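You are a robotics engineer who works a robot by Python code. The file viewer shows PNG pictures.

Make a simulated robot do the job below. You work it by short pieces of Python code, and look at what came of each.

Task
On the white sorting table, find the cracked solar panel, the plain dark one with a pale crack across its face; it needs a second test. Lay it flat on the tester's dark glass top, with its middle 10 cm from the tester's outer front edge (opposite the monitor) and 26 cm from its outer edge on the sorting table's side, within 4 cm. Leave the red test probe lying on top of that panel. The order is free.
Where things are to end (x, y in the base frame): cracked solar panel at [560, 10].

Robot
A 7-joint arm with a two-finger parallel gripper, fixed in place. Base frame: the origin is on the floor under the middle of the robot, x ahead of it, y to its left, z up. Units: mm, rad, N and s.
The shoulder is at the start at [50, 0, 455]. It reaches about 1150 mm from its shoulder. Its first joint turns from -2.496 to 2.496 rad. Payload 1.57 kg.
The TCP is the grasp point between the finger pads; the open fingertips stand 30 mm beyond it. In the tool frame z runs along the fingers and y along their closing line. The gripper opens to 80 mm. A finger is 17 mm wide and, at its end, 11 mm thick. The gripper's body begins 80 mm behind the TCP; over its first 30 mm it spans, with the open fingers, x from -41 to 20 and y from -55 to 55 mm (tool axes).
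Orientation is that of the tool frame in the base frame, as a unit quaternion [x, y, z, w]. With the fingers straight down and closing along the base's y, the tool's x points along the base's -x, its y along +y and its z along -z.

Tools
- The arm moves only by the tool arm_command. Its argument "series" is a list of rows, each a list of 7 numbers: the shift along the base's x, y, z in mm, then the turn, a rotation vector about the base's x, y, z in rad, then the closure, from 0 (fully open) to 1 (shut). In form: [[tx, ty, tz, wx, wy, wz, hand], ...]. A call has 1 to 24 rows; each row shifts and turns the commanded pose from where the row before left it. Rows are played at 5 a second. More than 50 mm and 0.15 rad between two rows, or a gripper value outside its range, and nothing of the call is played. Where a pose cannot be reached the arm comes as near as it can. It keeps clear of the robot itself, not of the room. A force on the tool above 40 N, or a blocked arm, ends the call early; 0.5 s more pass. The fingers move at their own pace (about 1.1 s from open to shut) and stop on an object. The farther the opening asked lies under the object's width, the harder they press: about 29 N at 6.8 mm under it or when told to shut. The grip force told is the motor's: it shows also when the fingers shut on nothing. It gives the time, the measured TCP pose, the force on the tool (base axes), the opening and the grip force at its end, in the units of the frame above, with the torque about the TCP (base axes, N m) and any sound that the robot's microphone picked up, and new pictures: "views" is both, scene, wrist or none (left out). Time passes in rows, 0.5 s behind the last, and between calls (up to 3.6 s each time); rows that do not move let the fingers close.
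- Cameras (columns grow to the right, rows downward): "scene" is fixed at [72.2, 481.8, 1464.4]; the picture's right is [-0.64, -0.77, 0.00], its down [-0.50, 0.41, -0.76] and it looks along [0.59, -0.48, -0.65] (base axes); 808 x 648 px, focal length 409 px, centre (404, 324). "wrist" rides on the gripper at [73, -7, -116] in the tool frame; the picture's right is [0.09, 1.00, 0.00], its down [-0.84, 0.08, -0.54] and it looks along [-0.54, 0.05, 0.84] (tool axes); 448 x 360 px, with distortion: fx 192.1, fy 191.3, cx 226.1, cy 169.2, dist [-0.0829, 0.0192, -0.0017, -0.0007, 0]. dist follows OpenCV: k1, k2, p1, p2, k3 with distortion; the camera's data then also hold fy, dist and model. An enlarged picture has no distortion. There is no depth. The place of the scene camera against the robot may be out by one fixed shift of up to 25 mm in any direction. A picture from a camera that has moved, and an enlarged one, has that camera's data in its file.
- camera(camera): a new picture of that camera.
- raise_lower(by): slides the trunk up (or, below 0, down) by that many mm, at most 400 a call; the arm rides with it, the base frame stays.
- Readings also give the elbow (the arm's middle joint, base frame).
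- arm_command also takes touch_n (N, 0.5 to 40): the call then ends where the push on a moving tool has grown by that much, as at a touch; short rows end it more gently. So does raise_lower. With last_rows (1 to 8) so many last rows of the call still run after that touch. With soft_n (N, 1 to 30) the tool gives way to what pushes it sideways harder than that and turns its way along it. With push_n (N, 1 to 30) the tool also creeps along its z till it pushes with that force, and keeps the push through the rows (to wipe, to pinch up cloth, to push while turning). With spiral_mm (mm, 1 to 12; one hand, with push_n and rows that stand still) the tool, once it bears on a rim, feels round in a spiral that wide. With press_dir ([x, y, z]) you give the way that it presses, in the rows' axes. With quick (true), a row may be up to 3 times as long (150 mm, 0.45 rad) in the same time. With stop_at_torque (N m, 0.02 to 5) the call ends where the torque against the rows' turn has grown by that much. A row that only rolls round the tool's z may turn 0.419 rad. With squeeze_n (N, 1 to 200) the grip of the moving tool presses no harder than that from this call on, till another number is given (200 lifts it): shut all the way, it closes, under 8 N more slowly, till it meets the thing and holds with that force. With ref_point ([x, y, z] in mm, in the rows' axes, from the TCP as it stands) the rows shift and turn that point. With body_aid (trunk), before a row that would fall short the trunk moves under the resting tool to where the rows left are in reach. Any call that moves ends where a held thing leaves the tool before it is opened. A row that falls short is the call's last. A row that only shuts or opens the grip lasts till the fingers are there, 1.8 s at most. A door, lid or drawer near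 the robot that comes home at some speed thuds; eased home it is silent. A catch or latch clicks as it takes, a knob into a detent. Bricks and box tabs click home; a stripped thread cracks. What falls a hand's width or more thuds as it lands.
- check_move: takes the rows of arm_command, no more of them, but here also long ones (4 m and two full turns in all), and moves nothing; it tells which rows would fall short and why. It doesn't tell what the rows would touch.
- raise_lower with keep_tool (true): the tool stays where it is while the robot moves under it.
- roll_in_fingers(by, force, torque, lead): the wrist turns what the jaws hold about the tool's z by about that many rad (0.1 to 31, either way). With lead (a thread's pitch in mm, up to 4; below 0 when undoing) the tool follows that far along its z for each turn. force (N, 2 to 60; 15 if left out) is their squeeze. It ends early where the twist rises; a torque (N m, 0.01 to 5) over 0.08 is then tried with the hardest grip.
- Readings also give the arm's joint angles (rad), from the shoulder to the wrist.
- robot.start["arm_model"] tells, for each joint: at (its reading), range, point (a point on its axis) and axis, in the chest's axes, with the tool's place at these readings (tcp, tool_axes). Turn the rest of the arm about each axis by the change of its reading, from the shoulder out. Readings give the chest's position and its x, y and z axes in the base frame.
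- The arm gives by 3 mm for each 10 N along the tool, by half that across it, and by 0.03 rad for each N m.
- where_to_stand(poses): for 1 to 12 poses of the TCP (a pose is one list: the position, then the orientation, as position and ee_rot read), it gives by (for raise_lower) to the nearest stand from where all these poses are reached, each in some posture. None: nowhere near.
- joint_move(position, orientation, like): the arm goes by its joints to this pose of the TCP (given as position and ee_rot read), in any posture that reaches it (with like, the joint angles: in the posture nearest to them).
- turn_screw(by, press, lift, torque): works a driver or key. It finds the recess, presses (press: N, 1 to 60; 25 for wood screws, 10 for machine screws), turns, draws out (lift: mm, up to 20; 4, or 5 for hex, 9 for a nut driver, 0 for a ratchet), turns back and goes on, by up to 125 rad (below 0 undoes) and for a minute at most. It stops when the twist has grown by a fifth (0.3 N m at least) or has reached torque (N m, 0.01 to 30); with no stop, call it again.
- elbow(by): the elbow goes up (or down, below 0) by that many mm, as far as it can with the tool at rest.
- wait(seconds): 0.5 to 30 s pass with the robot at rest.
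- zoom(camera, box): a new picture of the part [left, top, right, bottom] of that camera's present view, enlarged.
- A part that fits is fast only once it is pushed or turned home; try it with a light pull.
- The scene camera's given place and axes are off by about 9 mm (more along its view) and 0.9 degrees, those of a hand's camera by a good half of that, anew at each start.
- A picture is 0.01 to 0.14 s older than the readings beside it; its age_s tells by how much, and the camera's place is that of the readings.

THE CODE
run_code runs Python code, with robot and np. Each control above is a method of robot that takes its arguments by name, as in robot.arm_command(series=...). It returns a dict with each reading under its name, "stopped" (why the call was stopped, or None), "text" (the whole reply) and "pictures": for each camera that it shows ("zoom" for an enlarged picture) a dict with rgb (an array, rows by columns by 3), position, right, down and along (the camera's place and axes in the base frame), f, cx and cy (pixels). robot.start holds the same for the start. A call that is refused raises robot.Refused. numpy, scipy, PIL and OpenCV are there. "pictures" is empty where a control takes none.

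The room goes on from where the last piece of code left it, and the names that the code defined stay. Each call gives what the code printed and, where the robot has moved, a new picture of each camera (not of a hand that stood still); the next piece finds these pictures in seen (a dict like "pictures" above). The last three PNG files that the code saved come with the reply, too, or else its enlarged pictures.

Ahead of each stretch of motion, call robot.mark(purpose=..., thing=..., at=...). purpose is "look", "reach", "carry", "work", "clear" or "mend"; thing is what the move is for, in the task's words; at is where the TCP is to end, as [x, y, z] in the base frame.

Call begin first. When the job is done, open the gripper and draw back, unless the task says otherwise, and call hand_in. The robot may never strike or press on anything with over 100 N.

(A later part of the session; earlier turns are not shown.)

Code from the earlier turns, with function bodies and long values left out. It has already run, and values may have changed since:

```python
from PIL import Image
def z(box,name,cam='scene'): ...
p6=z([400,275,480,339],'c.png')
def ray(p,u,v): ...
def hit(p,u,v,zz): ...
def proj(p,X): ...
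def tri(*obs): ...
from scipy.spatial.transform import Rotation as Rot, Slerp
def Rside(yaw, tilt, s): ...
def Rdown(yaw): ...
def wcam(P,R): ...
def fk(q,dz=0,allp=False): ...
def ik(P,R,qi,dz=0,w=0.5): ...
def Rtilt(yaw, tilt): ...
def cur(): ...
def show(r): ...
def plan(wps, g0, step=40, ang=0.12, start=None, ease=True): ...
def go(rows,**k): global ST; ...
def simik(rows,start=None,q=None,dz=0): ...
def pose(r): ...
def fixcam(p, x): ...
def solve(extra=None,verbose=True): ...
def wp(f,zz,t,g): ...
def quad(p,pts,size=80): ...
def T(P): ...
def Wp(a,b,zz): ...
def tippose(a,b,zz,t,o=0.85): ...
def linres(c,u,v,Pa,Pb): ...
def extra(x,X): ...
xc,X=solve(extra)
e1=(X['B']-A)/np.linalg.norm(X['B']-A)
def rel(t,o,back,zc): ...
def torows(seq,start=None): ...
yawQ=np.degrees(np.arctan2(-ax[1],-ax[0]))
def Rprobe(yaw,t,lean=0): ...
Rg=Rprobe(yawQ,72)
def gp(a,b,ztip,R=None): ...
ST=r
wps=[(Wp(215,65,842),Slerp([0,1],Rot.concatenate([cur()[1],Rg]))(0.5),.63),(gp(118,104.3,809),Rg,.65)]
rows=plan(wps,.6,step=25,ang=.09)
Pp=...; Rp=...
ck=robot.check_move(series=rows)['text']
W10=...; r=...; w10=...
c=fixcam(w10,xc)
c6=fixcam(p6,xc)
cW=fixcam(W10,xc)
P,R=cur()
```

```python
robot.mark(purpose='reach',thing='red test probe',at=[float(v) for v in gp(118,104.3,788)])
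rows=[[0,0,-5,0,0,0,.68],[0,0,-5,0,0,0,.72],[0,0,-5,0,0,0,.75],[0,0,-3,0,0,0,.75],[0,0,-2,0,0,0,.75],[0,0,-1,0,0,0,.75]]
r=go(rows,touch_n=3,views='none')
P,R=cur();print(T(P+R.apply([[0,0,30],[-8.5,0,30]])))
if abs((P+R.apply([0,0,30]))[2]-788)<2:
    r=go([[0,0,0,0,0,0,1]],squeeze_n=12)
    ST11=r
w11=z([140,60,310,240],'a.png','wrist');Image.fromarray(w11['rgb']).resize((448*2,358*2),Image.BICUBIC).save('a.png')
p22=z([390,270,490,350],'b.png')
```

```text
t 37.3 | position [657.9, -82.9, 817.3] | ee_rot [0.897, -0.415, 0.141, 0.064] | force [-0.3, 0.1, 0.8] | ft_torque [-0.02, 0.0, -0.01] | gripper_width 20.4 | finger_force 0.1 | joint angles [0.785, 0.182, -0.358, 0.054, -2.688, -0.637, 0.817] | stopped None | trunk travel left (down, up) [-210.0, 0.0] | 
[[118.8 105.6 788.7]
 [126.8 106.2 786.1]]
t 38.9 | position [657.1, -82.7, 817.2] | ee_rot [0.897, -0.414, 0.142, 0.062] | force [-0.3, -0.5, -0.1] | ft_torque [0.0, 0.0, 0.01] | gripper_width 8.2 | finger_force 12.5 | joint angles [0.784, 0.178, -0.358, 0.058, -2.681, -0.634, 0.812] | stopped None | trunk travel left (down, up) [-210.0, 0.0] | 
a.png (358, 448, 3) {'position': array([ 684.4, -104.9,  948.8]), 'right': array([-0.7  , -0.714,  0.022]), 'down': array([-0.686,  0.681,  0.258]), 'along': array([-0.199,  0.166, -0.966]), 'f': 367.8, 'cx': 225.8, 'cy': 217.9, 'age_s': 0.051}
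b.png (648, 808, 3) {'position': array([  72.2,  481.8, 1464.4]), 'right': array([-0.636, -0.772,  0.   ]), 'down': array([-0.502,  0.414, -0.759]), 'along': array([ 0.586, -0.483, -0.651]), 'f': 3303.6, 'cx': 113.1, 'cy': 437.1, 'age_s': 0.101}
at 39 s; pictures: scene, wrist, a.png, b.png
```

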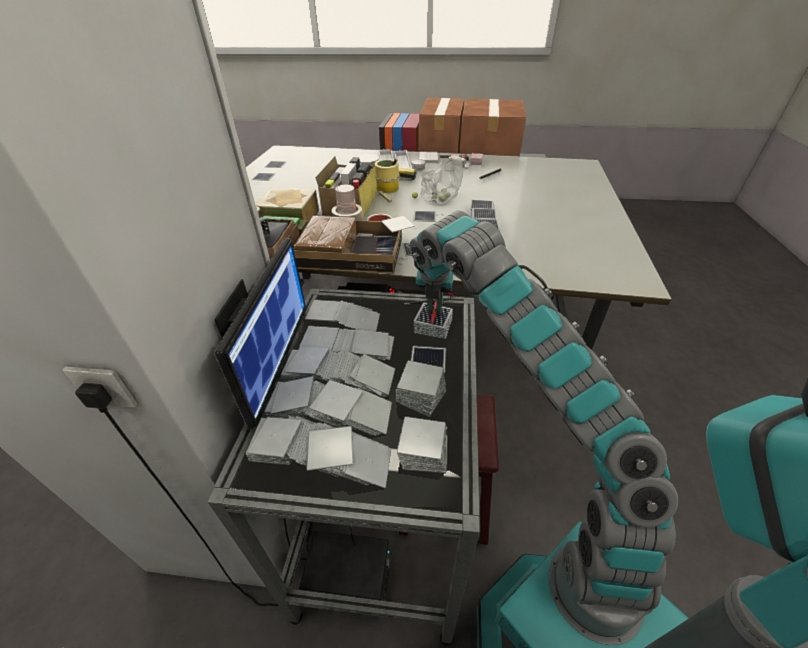

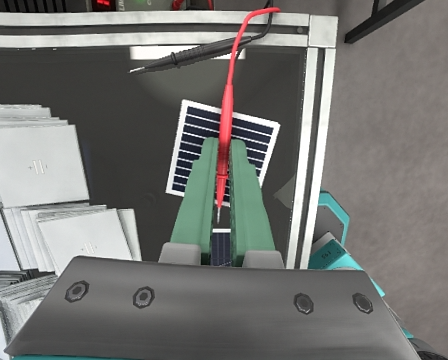

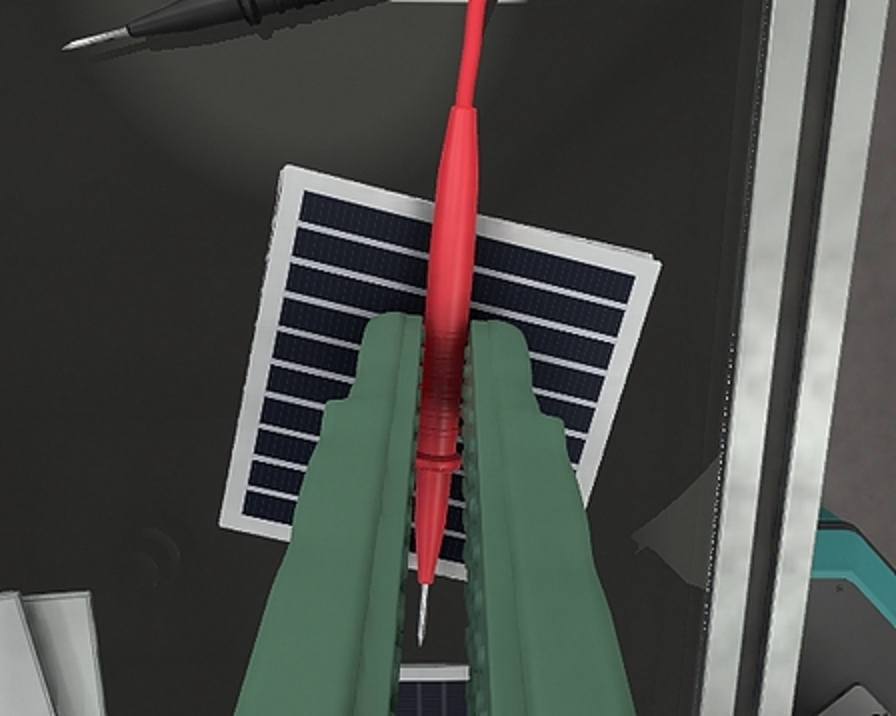

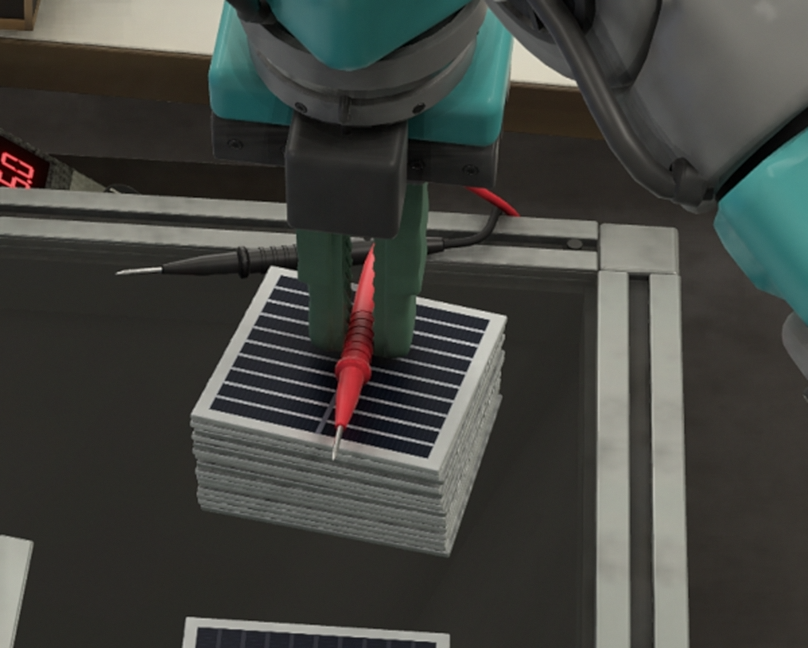

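```python
P,R=cur();Pg,Rgr=P,R
loc={k:R.inv().apply(Wp(*v)-P) for k,v in dict(tip=(184.7,110.2,791.9),tail=(70.8,101.1,789.6),collar=(141,106.7,791.5)).items()}
def Rp_(d): return Rprobe(yawQ-d,72)
wps=[(gp(121,104,803),Rp_(1),1),(gp(170,88,809,Rp_(14)),Rp_(14),1),(gp(222,88,800,Rp_(29)),Rp_(29),1),(gp(248,104,776,Rp_(35)),Rp_(35),1)]
rows=plan(wps,1,step=13,ang=.06)
Pp,Rp=cur()
for rr in rows:
    Pp=Pp+rr[:3];Rp=Rot.from_rotvec(rr[3:6])*Rp
    print(T(Pp+Rp.apply([loc['tail'],[0,0,30],loc['tip']])).ravel())
print(len(rows),robot.check_move(series=rows+[[0,0,-20,0,0,0,1]])['text'])
print('body',T(Pp+[0,0,-20]+Rp.apply([[-41,55,-80],[-41,-55,-80]])))
```

```text
[ 71.2 100.4 796.8 119.8 104.9 795.8 185.1 110.5 798.9]
[ 73.4  97.8 804.8 121.8 103.5 803.7 187.  110.6 806.7]
[ 81.1  92.2 807.1 129.2 100.3 806.  193.9 110.8 809. ]
[ 93.7  85.4 808.7 141.3  96.  807.6 205.4 109.8 810.7]
[108.2  78.7 809.7 155.2  91.7 808.6 218.5 108.7 811.7]
[121.8  73.1 810.1 168.1  88.5 809.  230.4 108.8 812. ]
[133.5  68.9 809.8 178.9  86.8 808.7 240.1 110.3 811.7]
[145.8  65.2 808.6 190.2  85.4 807.5 250.1 112.2 810.6]
[158.1  62.4 806.7 201.4  84.9 805.6 259.8 114.7 808.7]
[169.9  60.8 804.3 211.9  85.5 803.2 268.6 118.4 806.3]
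[180.4  60.8 801.5 221.1  87.8 800.4 275.9 123.6 803.4]
[189.4  63.2 797.2 229.1  91.5 796.1 282.7 129.2 799.2]
[198.2  66.4 790.3 237.   95.9 789.2 289.5 135.2 792.2]
[206.7  70.4 781.7 244.6 101.1 780.6 295.8 142.1 783.6]
[210.7  72.9 777.1 248.1 104.2 776.  298.6 145.9 779.1]
15 every row is in reach
body [[339.3 108.6 847.9]
 [269.1 193.1 847.9]]
at 39 s; pictures: scene, wrist
```

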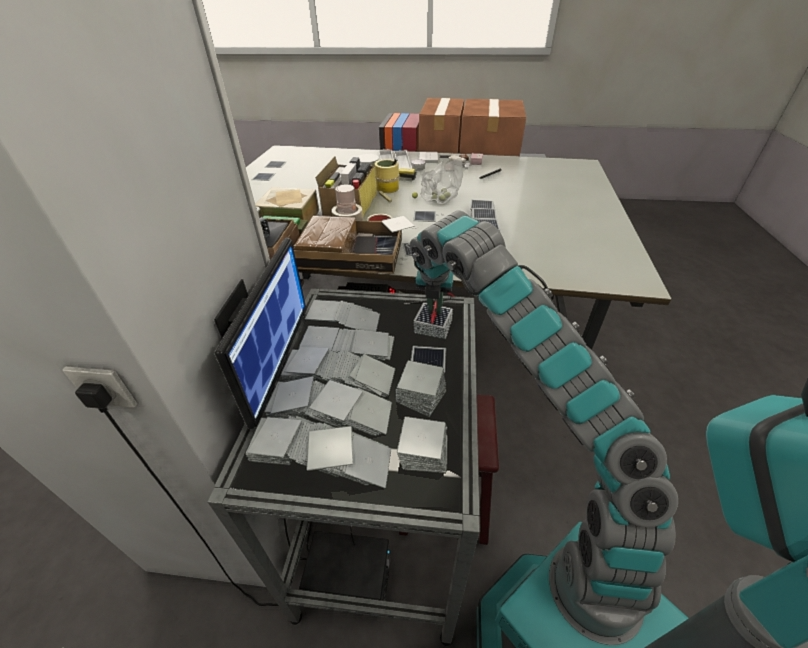

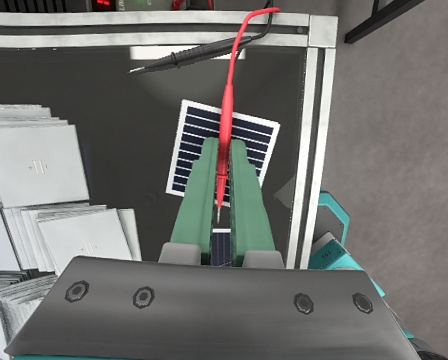

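```python
robot.mark(purpose='carry',thing='red test probe',at=[float(v) for v in gp(248,104,757,Rp_(35))])
rows=plan(wps[:2]+[(gp(226,88,799,Rp_(31)),Rp_(31),1)],1,step=13,ang=.06)
r=go(rows);ST12=r;W12=r['pictures']['wrist']
Image.fromarray(W12['rgb']).resize((1344,1080),Image.BICUBIC).save('a.png')
p23=z([380,275,510,379],'b.png')
```

```text
t 41.7 | position [573.7, -18.0, 827.6] | ee_rot [0.752, -0.639, 0.12, 0.103] | force [0.6, -0.1, -0.5] | ft_torque [0.04, 0.03, 0.04] | gripper_width 8.2 | finger_force 12.3 | joint angles [0.674, 0.108, -0.377, 0.11, -2.66, -0.679, 1.356] | stopped None | trunk travel left (down, up) [-210.0, 0.0] | 
b.png (648, 808, 3) {'position': array([  72.2,  481.8, 1464.4]), 'right': array([-0.636, -0.772,  0.   ]), 'down': array([-0.502,  0.414, -0.759]), 'along': array([ 0.586, -0.483, -0.651]), 'f': 2541.3, 'cx': 149.2, 'cy': 305.4, 'age_s': 0.081}
at 42 s; pictures: scene, wrist, a.png, b.png
```

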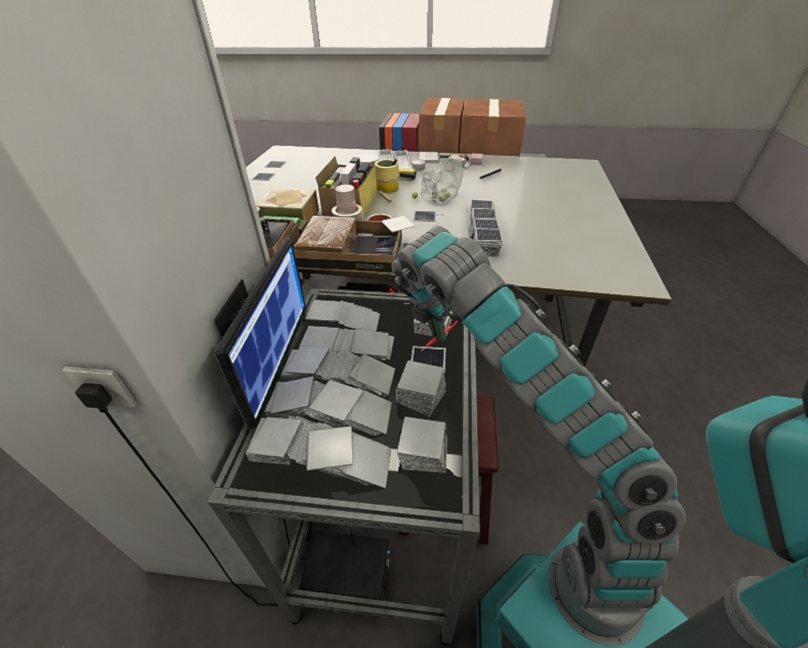

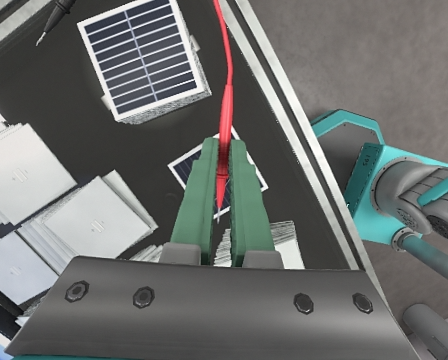

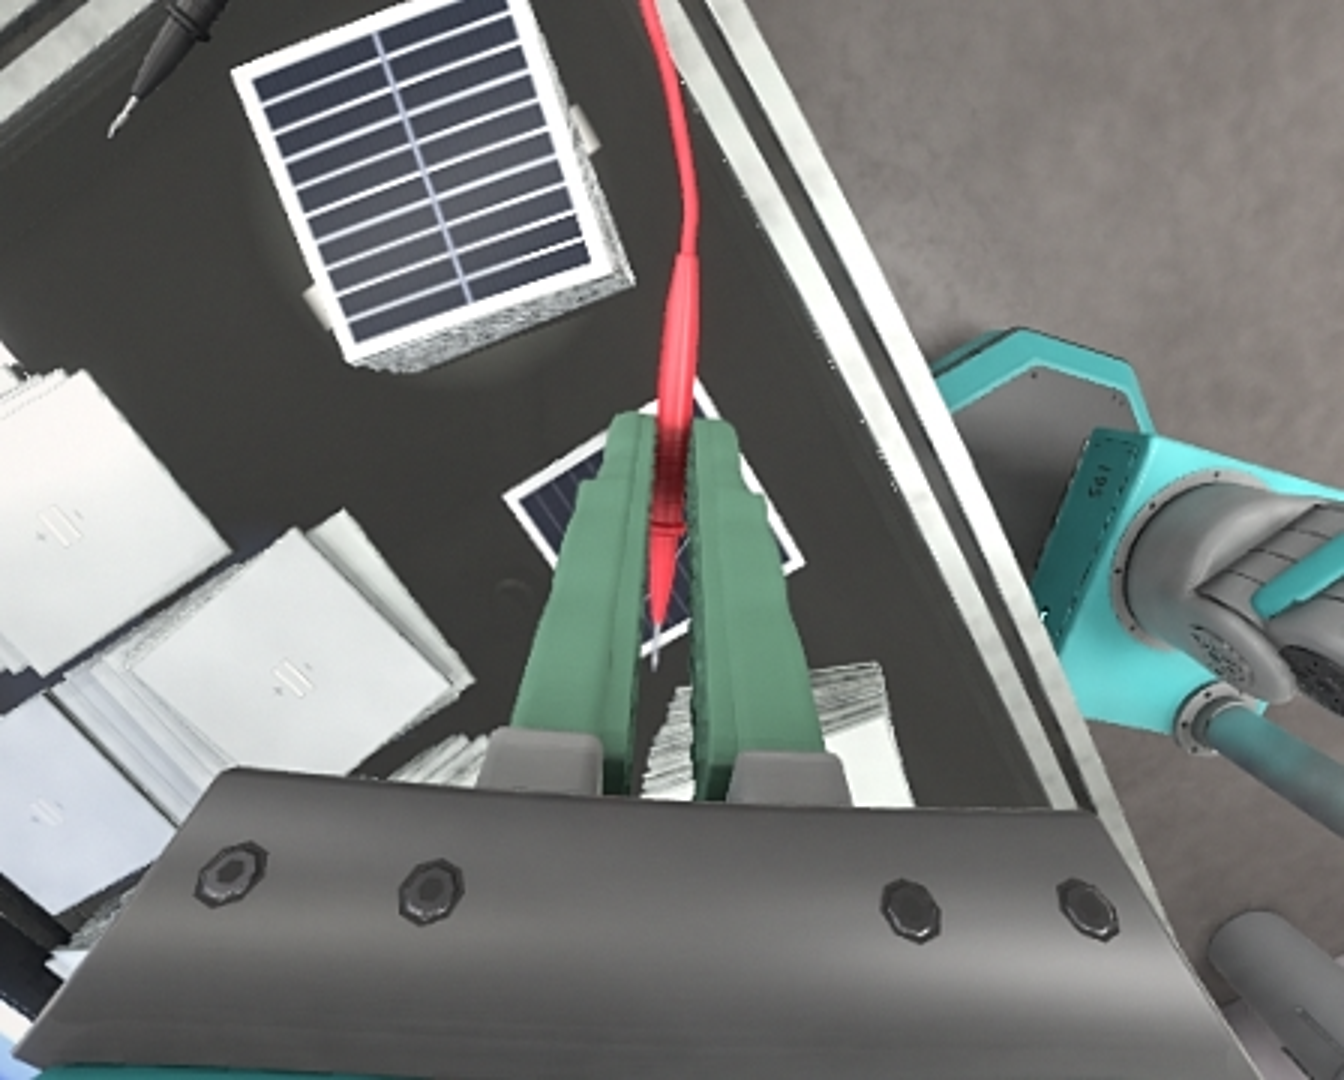

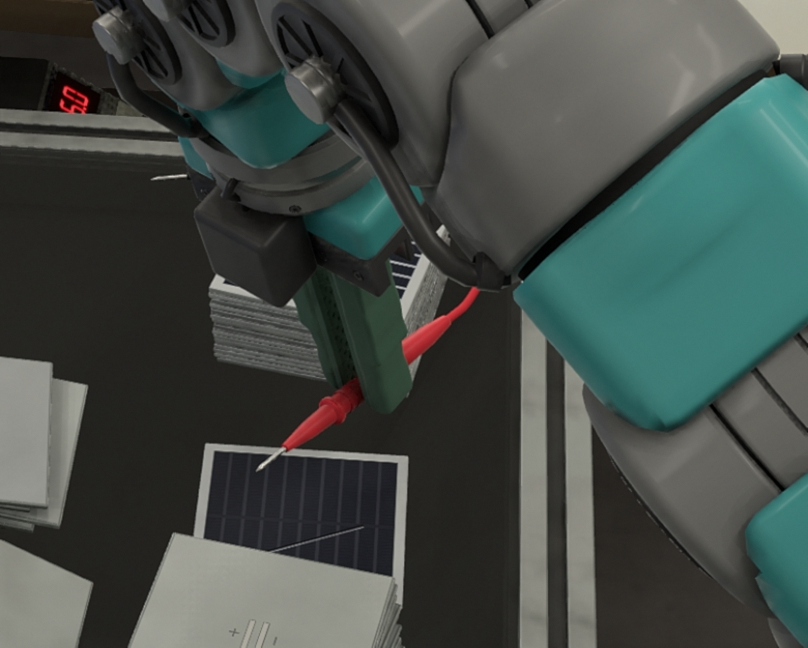

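```python
cW=fixcam(W12,xc);cs=fixcam(p23,xc);P,R=cur()
print('fingertip',T(P+R.apply([[0,0,30],[-8.5,0,30]])))
pts={}
for nme,a,b in (('tip',(654,671),(257,471)),('cone',(657,623),(284,449)),('collar',(666,527),(336,406)),('tail',(686,254),(449,319))):
    Xp,er=tri((cW,a[0]/3,a[1]/3),(cs,*b));pts[nme]=Xp;print(nme,T(Xp),np.round(er,1),R.inv().apply(Xp-P),loc.get(nme))
d=pts['tip']-pts['tail'];print(np.linalg.norm(d),np.degrees(np.arcsin(d[2]/np.linalg.norm(d))))
print('black tip',T(hit(cW,110/3,137/3,756.6)),'panel',T(hit(cW,503/3,494/3,752.7)),T(hit(cW,805/3,563/3,752.7)))
```

```text
fingertip [[225.8  87.3 799.1]
 [232.3  92.1 796.4]]
tip [[278.4 126.2 801.2]] [0. 0.] [-61.429  -0.64    7.536] [-61.371   0.198   6.843]
cone [[265.8 117.3 801. ]] [0.1 0.1] [-46.876  -0.865  12.545] None
collar [[242.4  99.9 802.4]] [0.3 0.3] [-18.724  -0.45   20.399] [-19.756   0.193  20.643]
tail [[185.   59.2 798.7]] [0.3 0.3] [46.933 -1.09  45.887] [46.71   0.171 44.009]
114.94899983826451 1.2812943431209598
black tip [[ 53.3 190.6 756.6]] panel [[214.3 150.3 752.7]] [[293.2  70.7 752.7]]
at 42 s; pictures: none, as the robot has not moved
```

```python
Rf=Rp_(35)
rows=plan([(gp(246,103,779,Rf),Rf,1),(gp(251,107,762.5,Rf),Rf,1)],1,step=12,ang=.06)
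print(robot.check_move(series=rows)['text'])
robot.mark(purpose='carry',thing='red test probe',at=[float(v) for v in gp(251,107,757,Rf)])
r=go(rows,views='none');P,R=cur();zt_=(P+R.apply([0,0,30]))[2];print(T(P+R.apply([0,0,30])))
n_=int(np.ceil((zt_-755.5)/0.8))
r=go([[0,0,-0.8,0,0,0,1]]*n_,touch_n=1.5);P,R=cur();print(T(P+R.apply([[0,0,30],[-8.5,0,30]])))
ST13=r;W13=r['pictures']['wrist']
w13=z([140,60,310,240],'a.png','wrist');Image.fromarray(w13['rgb']).resize((448*2,358*2),Image.BICUBIC).save('a.png')
p24=z([395,310,485,382],'b.png')
```

```text
every row is in reach
t 43.0 | position [573.0, 13.3, 790.8] | ee_rot [0.731, -0.664, 0.114, 0.107] | force [-0.5, -0.3, -0.6] | ft_torque [-0.02, 0.01, 0.0] | gripper_width 8.2 | finger_force 12.5 | joint angles [0.63, 0.098, -0.414, 0.14, -2.604, -0.656, 1.461] | stopped None | trunk travel left (down, up) [-210.0, 0.0] | 
[[248.9 108.5 762.3]]
t 45.4 | position [571.0, 14.9, 784.4] | ee_rot [0.731, -0.664, 0.114, 0.106] | force [-0.5, -0.1, -0.1] | ft_torque [0.01, 0.0, -0.01] | gripper_width 8.2 | finger_force 12.6 | joint angles [0.625, 0.093, -0.421, 0.15, -2.594, -0.648, 1.452] | stopped stopped in row 9: the force on the tool changed by as much as was asked; the commanded pose now lies on the row's line, as far along as the tool got | trunk travel left (down, up) [-209.0, 1.0] | 
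[[251.5 108.3 755.9]
 [257.7 113.5 753.2]]
a.png (358, 448, 3) {'position': array([581.2, -19.3, 916.1]), 'right': array([-0.983, -0.183,  0.032]), 'down': array([-0.169,  0.951,  0.259]), 'along': array([-0.078,  0.249, -0.965]), 'f': 367.8, 'cx': 225.8, 'cy': 217.9, 'age_s': 0.027}
b.png (648, 808, 3) {'position': array([  72.2,  481.8, 1464.4]), 'right': array([-0.636, -0.772,  0.   ]), 'down': array([-0.502,  0.414, -0.759]), 'along': array([ 0.586, -0.483, -0.651]), 'f': 3670.7, 'cx': 80.8, 'cy': 126.5, 'age_s': 0.112}
at 45 s; pictures: scene, wrist, a.png, b.png
```

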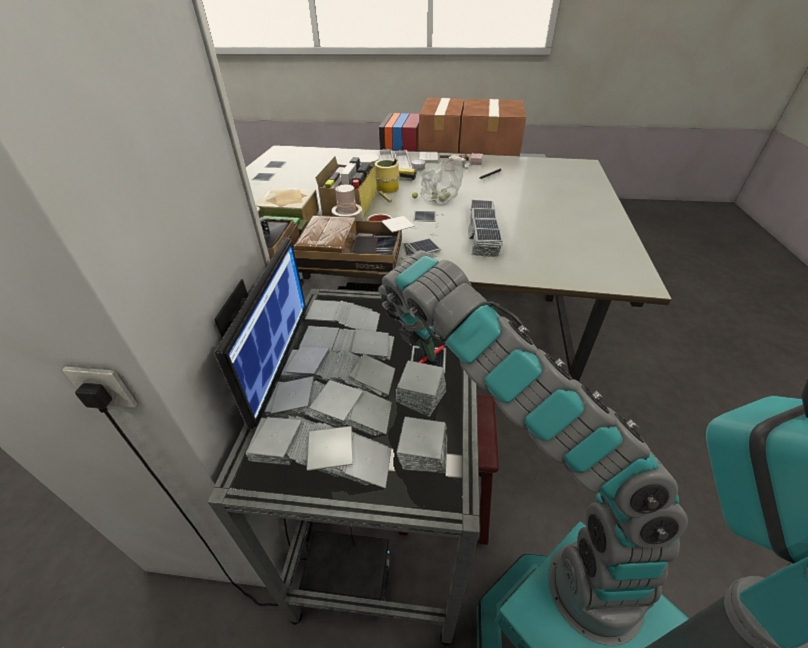

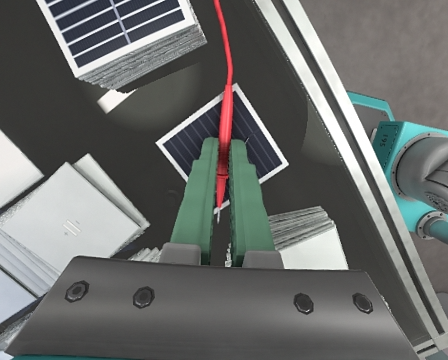

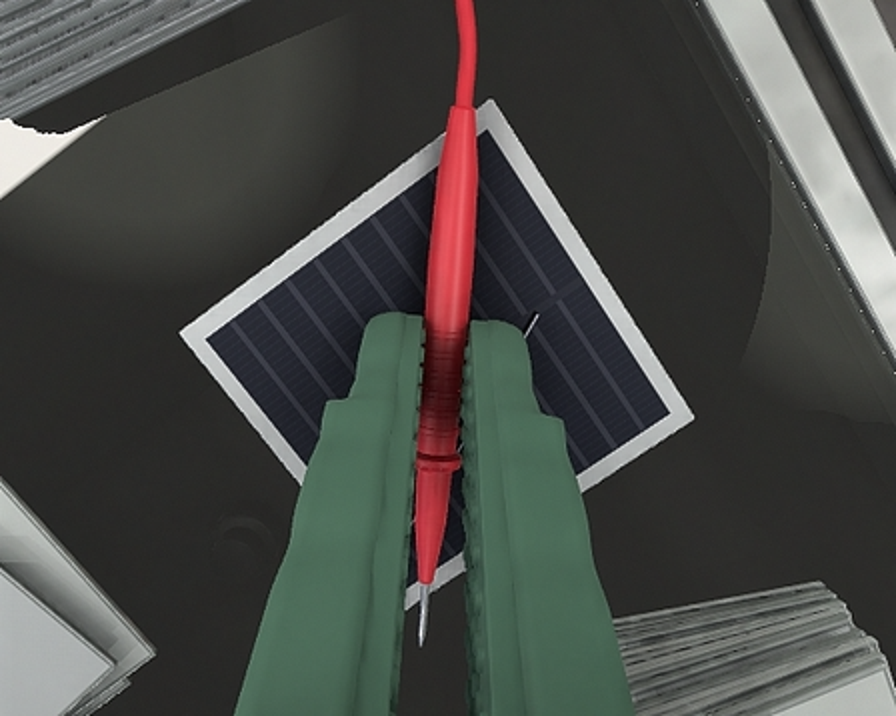

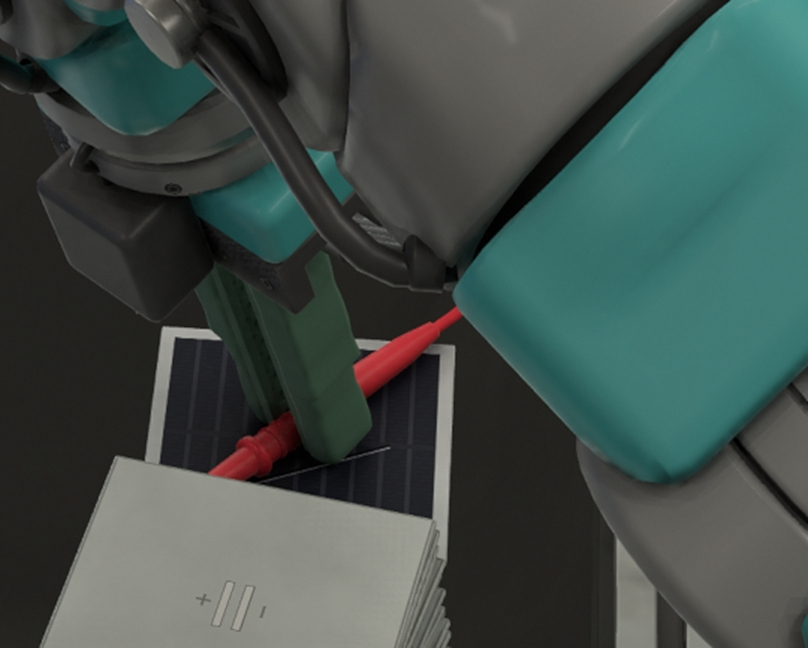

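```python
P,R=cur()
rows=[[0,0,0,0,0,0,.8],[0,0,2,0,0,0,.72],[0,0,6,0,0,0,.62],[0,0,12,0,0,0,.5],[0,0,15,0,0,0,.4],[0,0,10,0,0,0,.3]]
print(robot.check_move(series=rows)['text'])
robot.mark(purpose='clear',thing='red test probe',at=[float(v) for v in P+[0,0,45]])
r=go(rows);ST14=r;W14=r['pictures']['wrist']
w14=z([140,60,310,240],'a.png','wrist');Image.fromarray(w14['rgb']).resize((448*3,358*3),Image.BICUBIC).save('a.png')
p25=z([395,310,485,382],'b.png')
```

```text
every row is in reach
t 48.2 | position [571.6, 13.2, 828.3] | ee_rot [0.731, -0.664, 0.115, 0.107] | force [-0.2, 0.3, -0.1] | ft_torque [-0.02, 0.05, 0.03] | gripper_width 55.8 | finger_force 0.0 | joint angles [0.466, 0.133, -0.323, 0.117, -2.817, -0.693, 1.491] | stopped None | trunk travel left (down, up) [-209.0, 1.0] | 
a.png (358, 448, 3) {'position': array([581.9, -21.3, 961.8]), 'right': array([-0.983, -0.182,  0.033]), 'down': array([-0.168,  0.952,  0.256]), 'along': array([-0.078,  0.246, -0.966]), 'f': 367.8, 'cx': 225.8, 'cy': 217.9, 'age_s': 0.037}
b.png (648, 808, 3) {'position': array([  72.2,  481.8, 1464.4]), 'right': array([-0.636, -0.772,  0.   ]), 'down': array([-0.502,  0.414, -0.759]), 'along': array([ 0.586, -0.483, -0.651]), 'f': 3670.7, 'cx': 80.8, 'cy': 126.5, 'age_s': 0.122}
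at 48 s; pictures: scene, wrist, a.png, b.png
```

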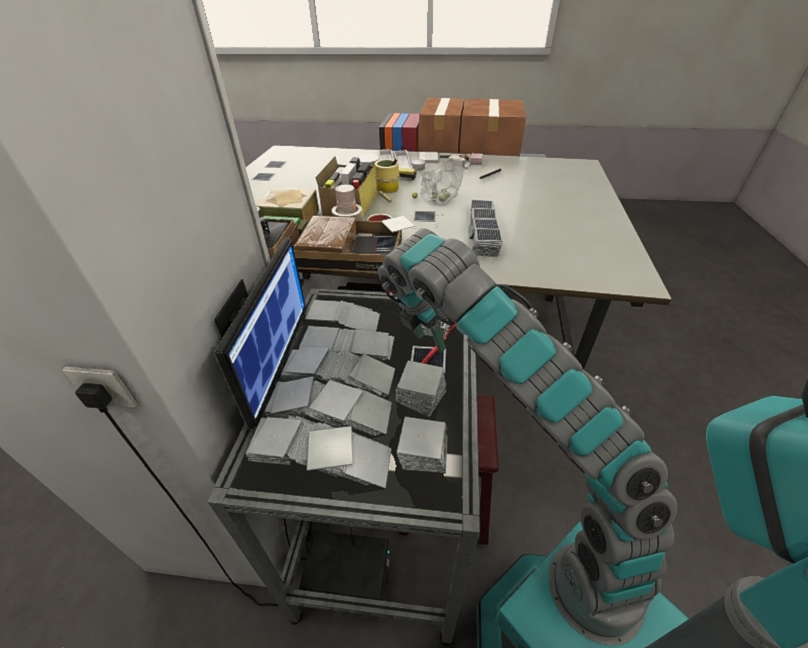

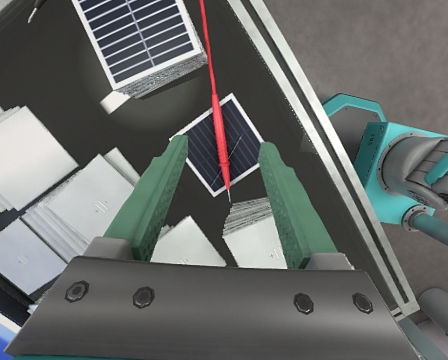

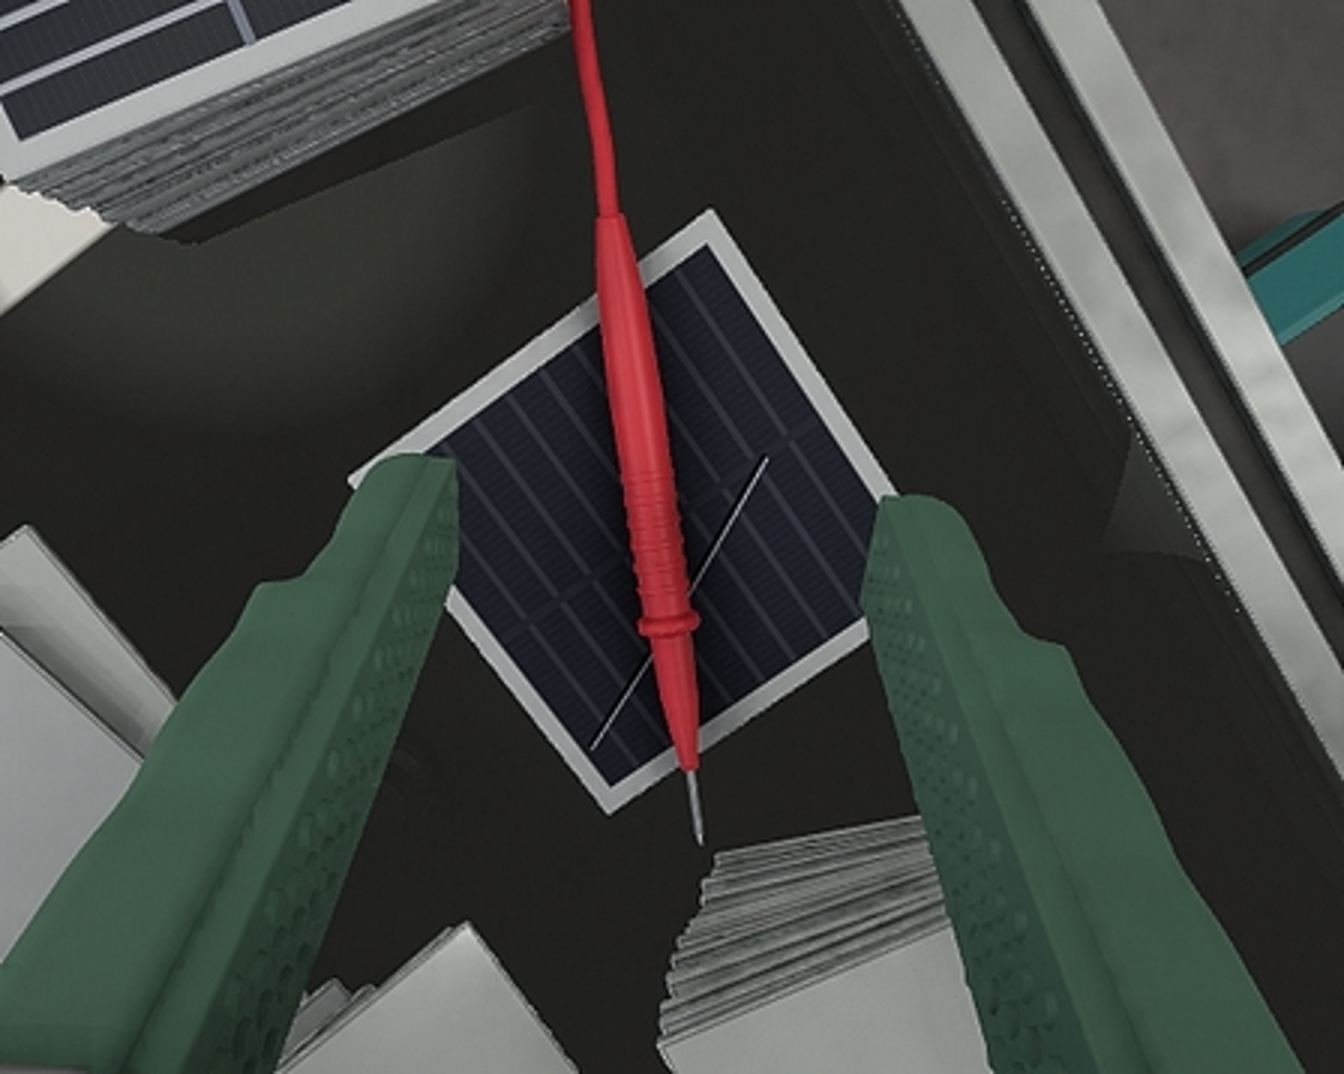

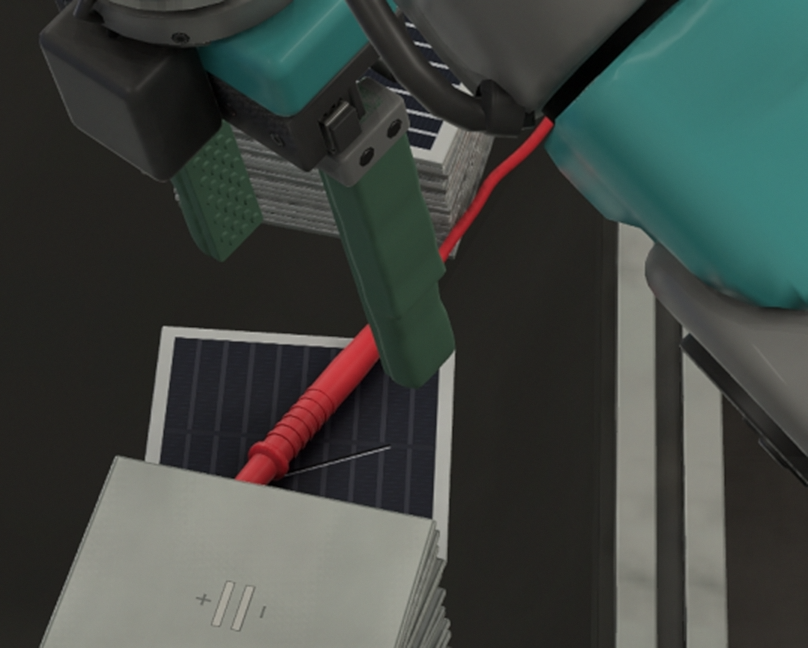

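```python
P,R=cur()
Rb=Rot.from_rotvec(e1*np.radians(0))*Rprobe(yawQ-15,62,12)
print(R.apply([0,0,1]),Rb.apply([0,0,1]))
wps=[(Wp(250,60,855),Slerp([0,1],Rot.concatenate([R,Rb]))(0.4),0),(Wp(235,-70,885),Rb,0)]
rows=plan(wps,.3,step=28,ang=.08)
ck=robot.check_move(series=rows)['text'];print(len(rows),ck)
if ck.startswith('every row'):
    robot.mark(purpose='clear',thing='red test probe',at=[float(v) for v in wps[-1][0]])
    r=go(rows);ST15=r;W15=r['pictures']['wrist']
    pa=z([385,280,505,376],'a.png')
    robot.wait(seconds=4)
    pb=z([385,280,505,376],'b.png')
    wb=robot.camera(camera='wrist')['pictures']['wrist']
    Image.fromarray(wb['rgb']).resize((1344,1080),Image.BICUBIC).save('c.png')
```

```text
[ 0.026 -0.309 -0.951] [ 0.367 -0.345 -0.864]
8 every row is in reach
t 51.0 | position [457.3, -132.3, 886.9] | ee_rot [0.803, -0.536, 0.258, 0.04] | force [0.3, -0.1, 0.5] | ft_torque [0.0, -0.01, 0.0] | gripper_width 80.1 | finger_force 0.0 | joint angles [0.796, -0.096, -0.335, 0.351, -2.463, -0.487, 0.489] | stopped None | trunk travel left (down, up) [-209.0, 1.0] | 
a.png (648, 808, 3) {'position': array([  72.2,  481.8, 1464.4]), 'right': array([-0.636, -0.772,  0.   ]), 'down': array([-0.502,  0.414, -0.759]), 'along': array([ 0.586, -0.483, -0.651]), 'f': 2753.0, 'cx': 127.9, 'cy': 297.1, 'age_s': 0.065}
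b.png (648, 808, 3) {'position': array([  72.2,  481.8, 1464.4]), 'right': array([-0.636, -0.772,  0.   ]), 'down': array([-0.502,  0.414, -0.759]), 'along': array([ 0.586, -0.483, -0.651]), 'f': 2753.0, 'cx': 127.9, 'cy': 297.1, 'age_s': 0.079}
at 55 s; pictures: scene, wrist, a.png, b.png, c.png
```

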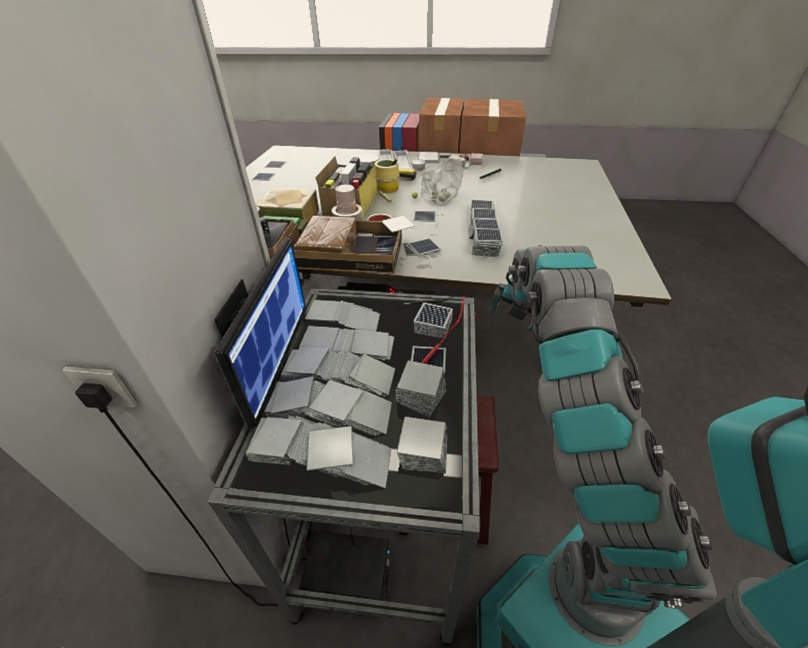

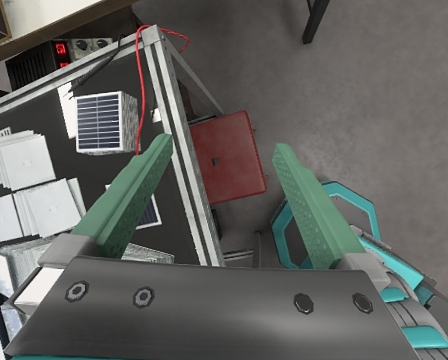

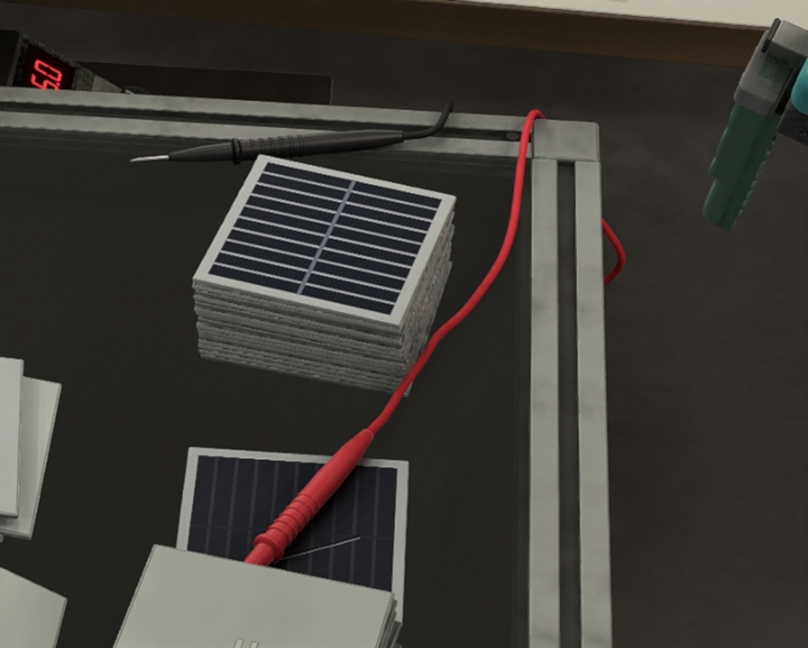

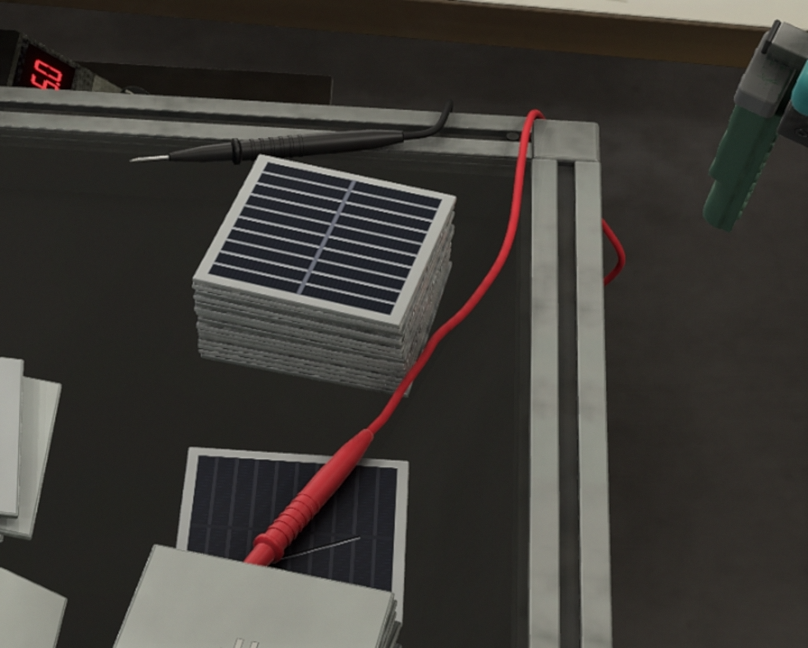

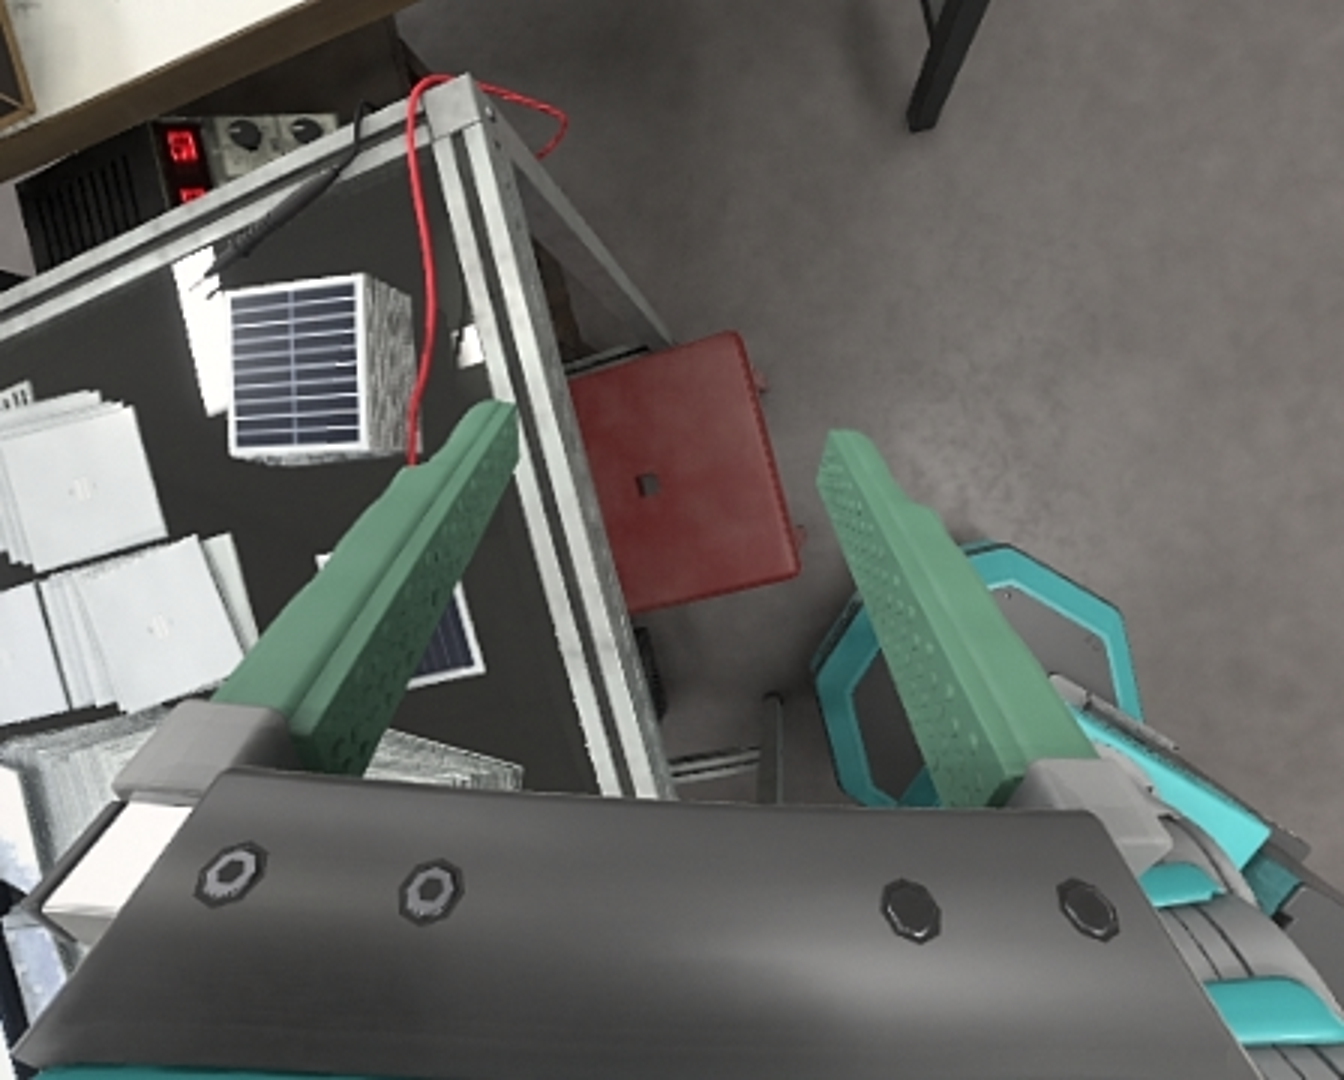

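```python
cs=fixcam(pb,xc);cW=fixcam(wb,xc)
a=hit(cs,189,447,752.7);b=hit(cs,409,461,752.7);c_=hit(cW,485/3,671/3,752.7)
m=(a+c_)/2;print(T(np.array([a,b,c_])),'middle',m,T(m))
print('collar',T(hit(cs,267,546,759)),'tail',T(hit(cs,369,433,758)),'black tip',T(hit(cs,131,161,756.6)))
cw=fixcam(w14,xc);print('collar at release',T(hit(cw,668/3,624/3,759)),'tip',T(hit(cw,700/3,846/3,760)))
```

```text
[[216.1 150.7 752.7]
 [215.5  70.9 752.7]
 [295.6  69.7 752.7]] middle [570.023  10.131 752.7  ] [[255.8 110.2 752.7]]
collar [[269.  118.5 759. ]] tail [[207.9  85.9 758. ]] black tip [[ 55.5 189.6 756.6]]
collar at release [[268.2 118.1 759. ]] tip [[306.9 137.6 760. ]]
at 55 s; pictures: none, as the robot has not moved
```

Request:
hand_in()

```text
Handed in.
```

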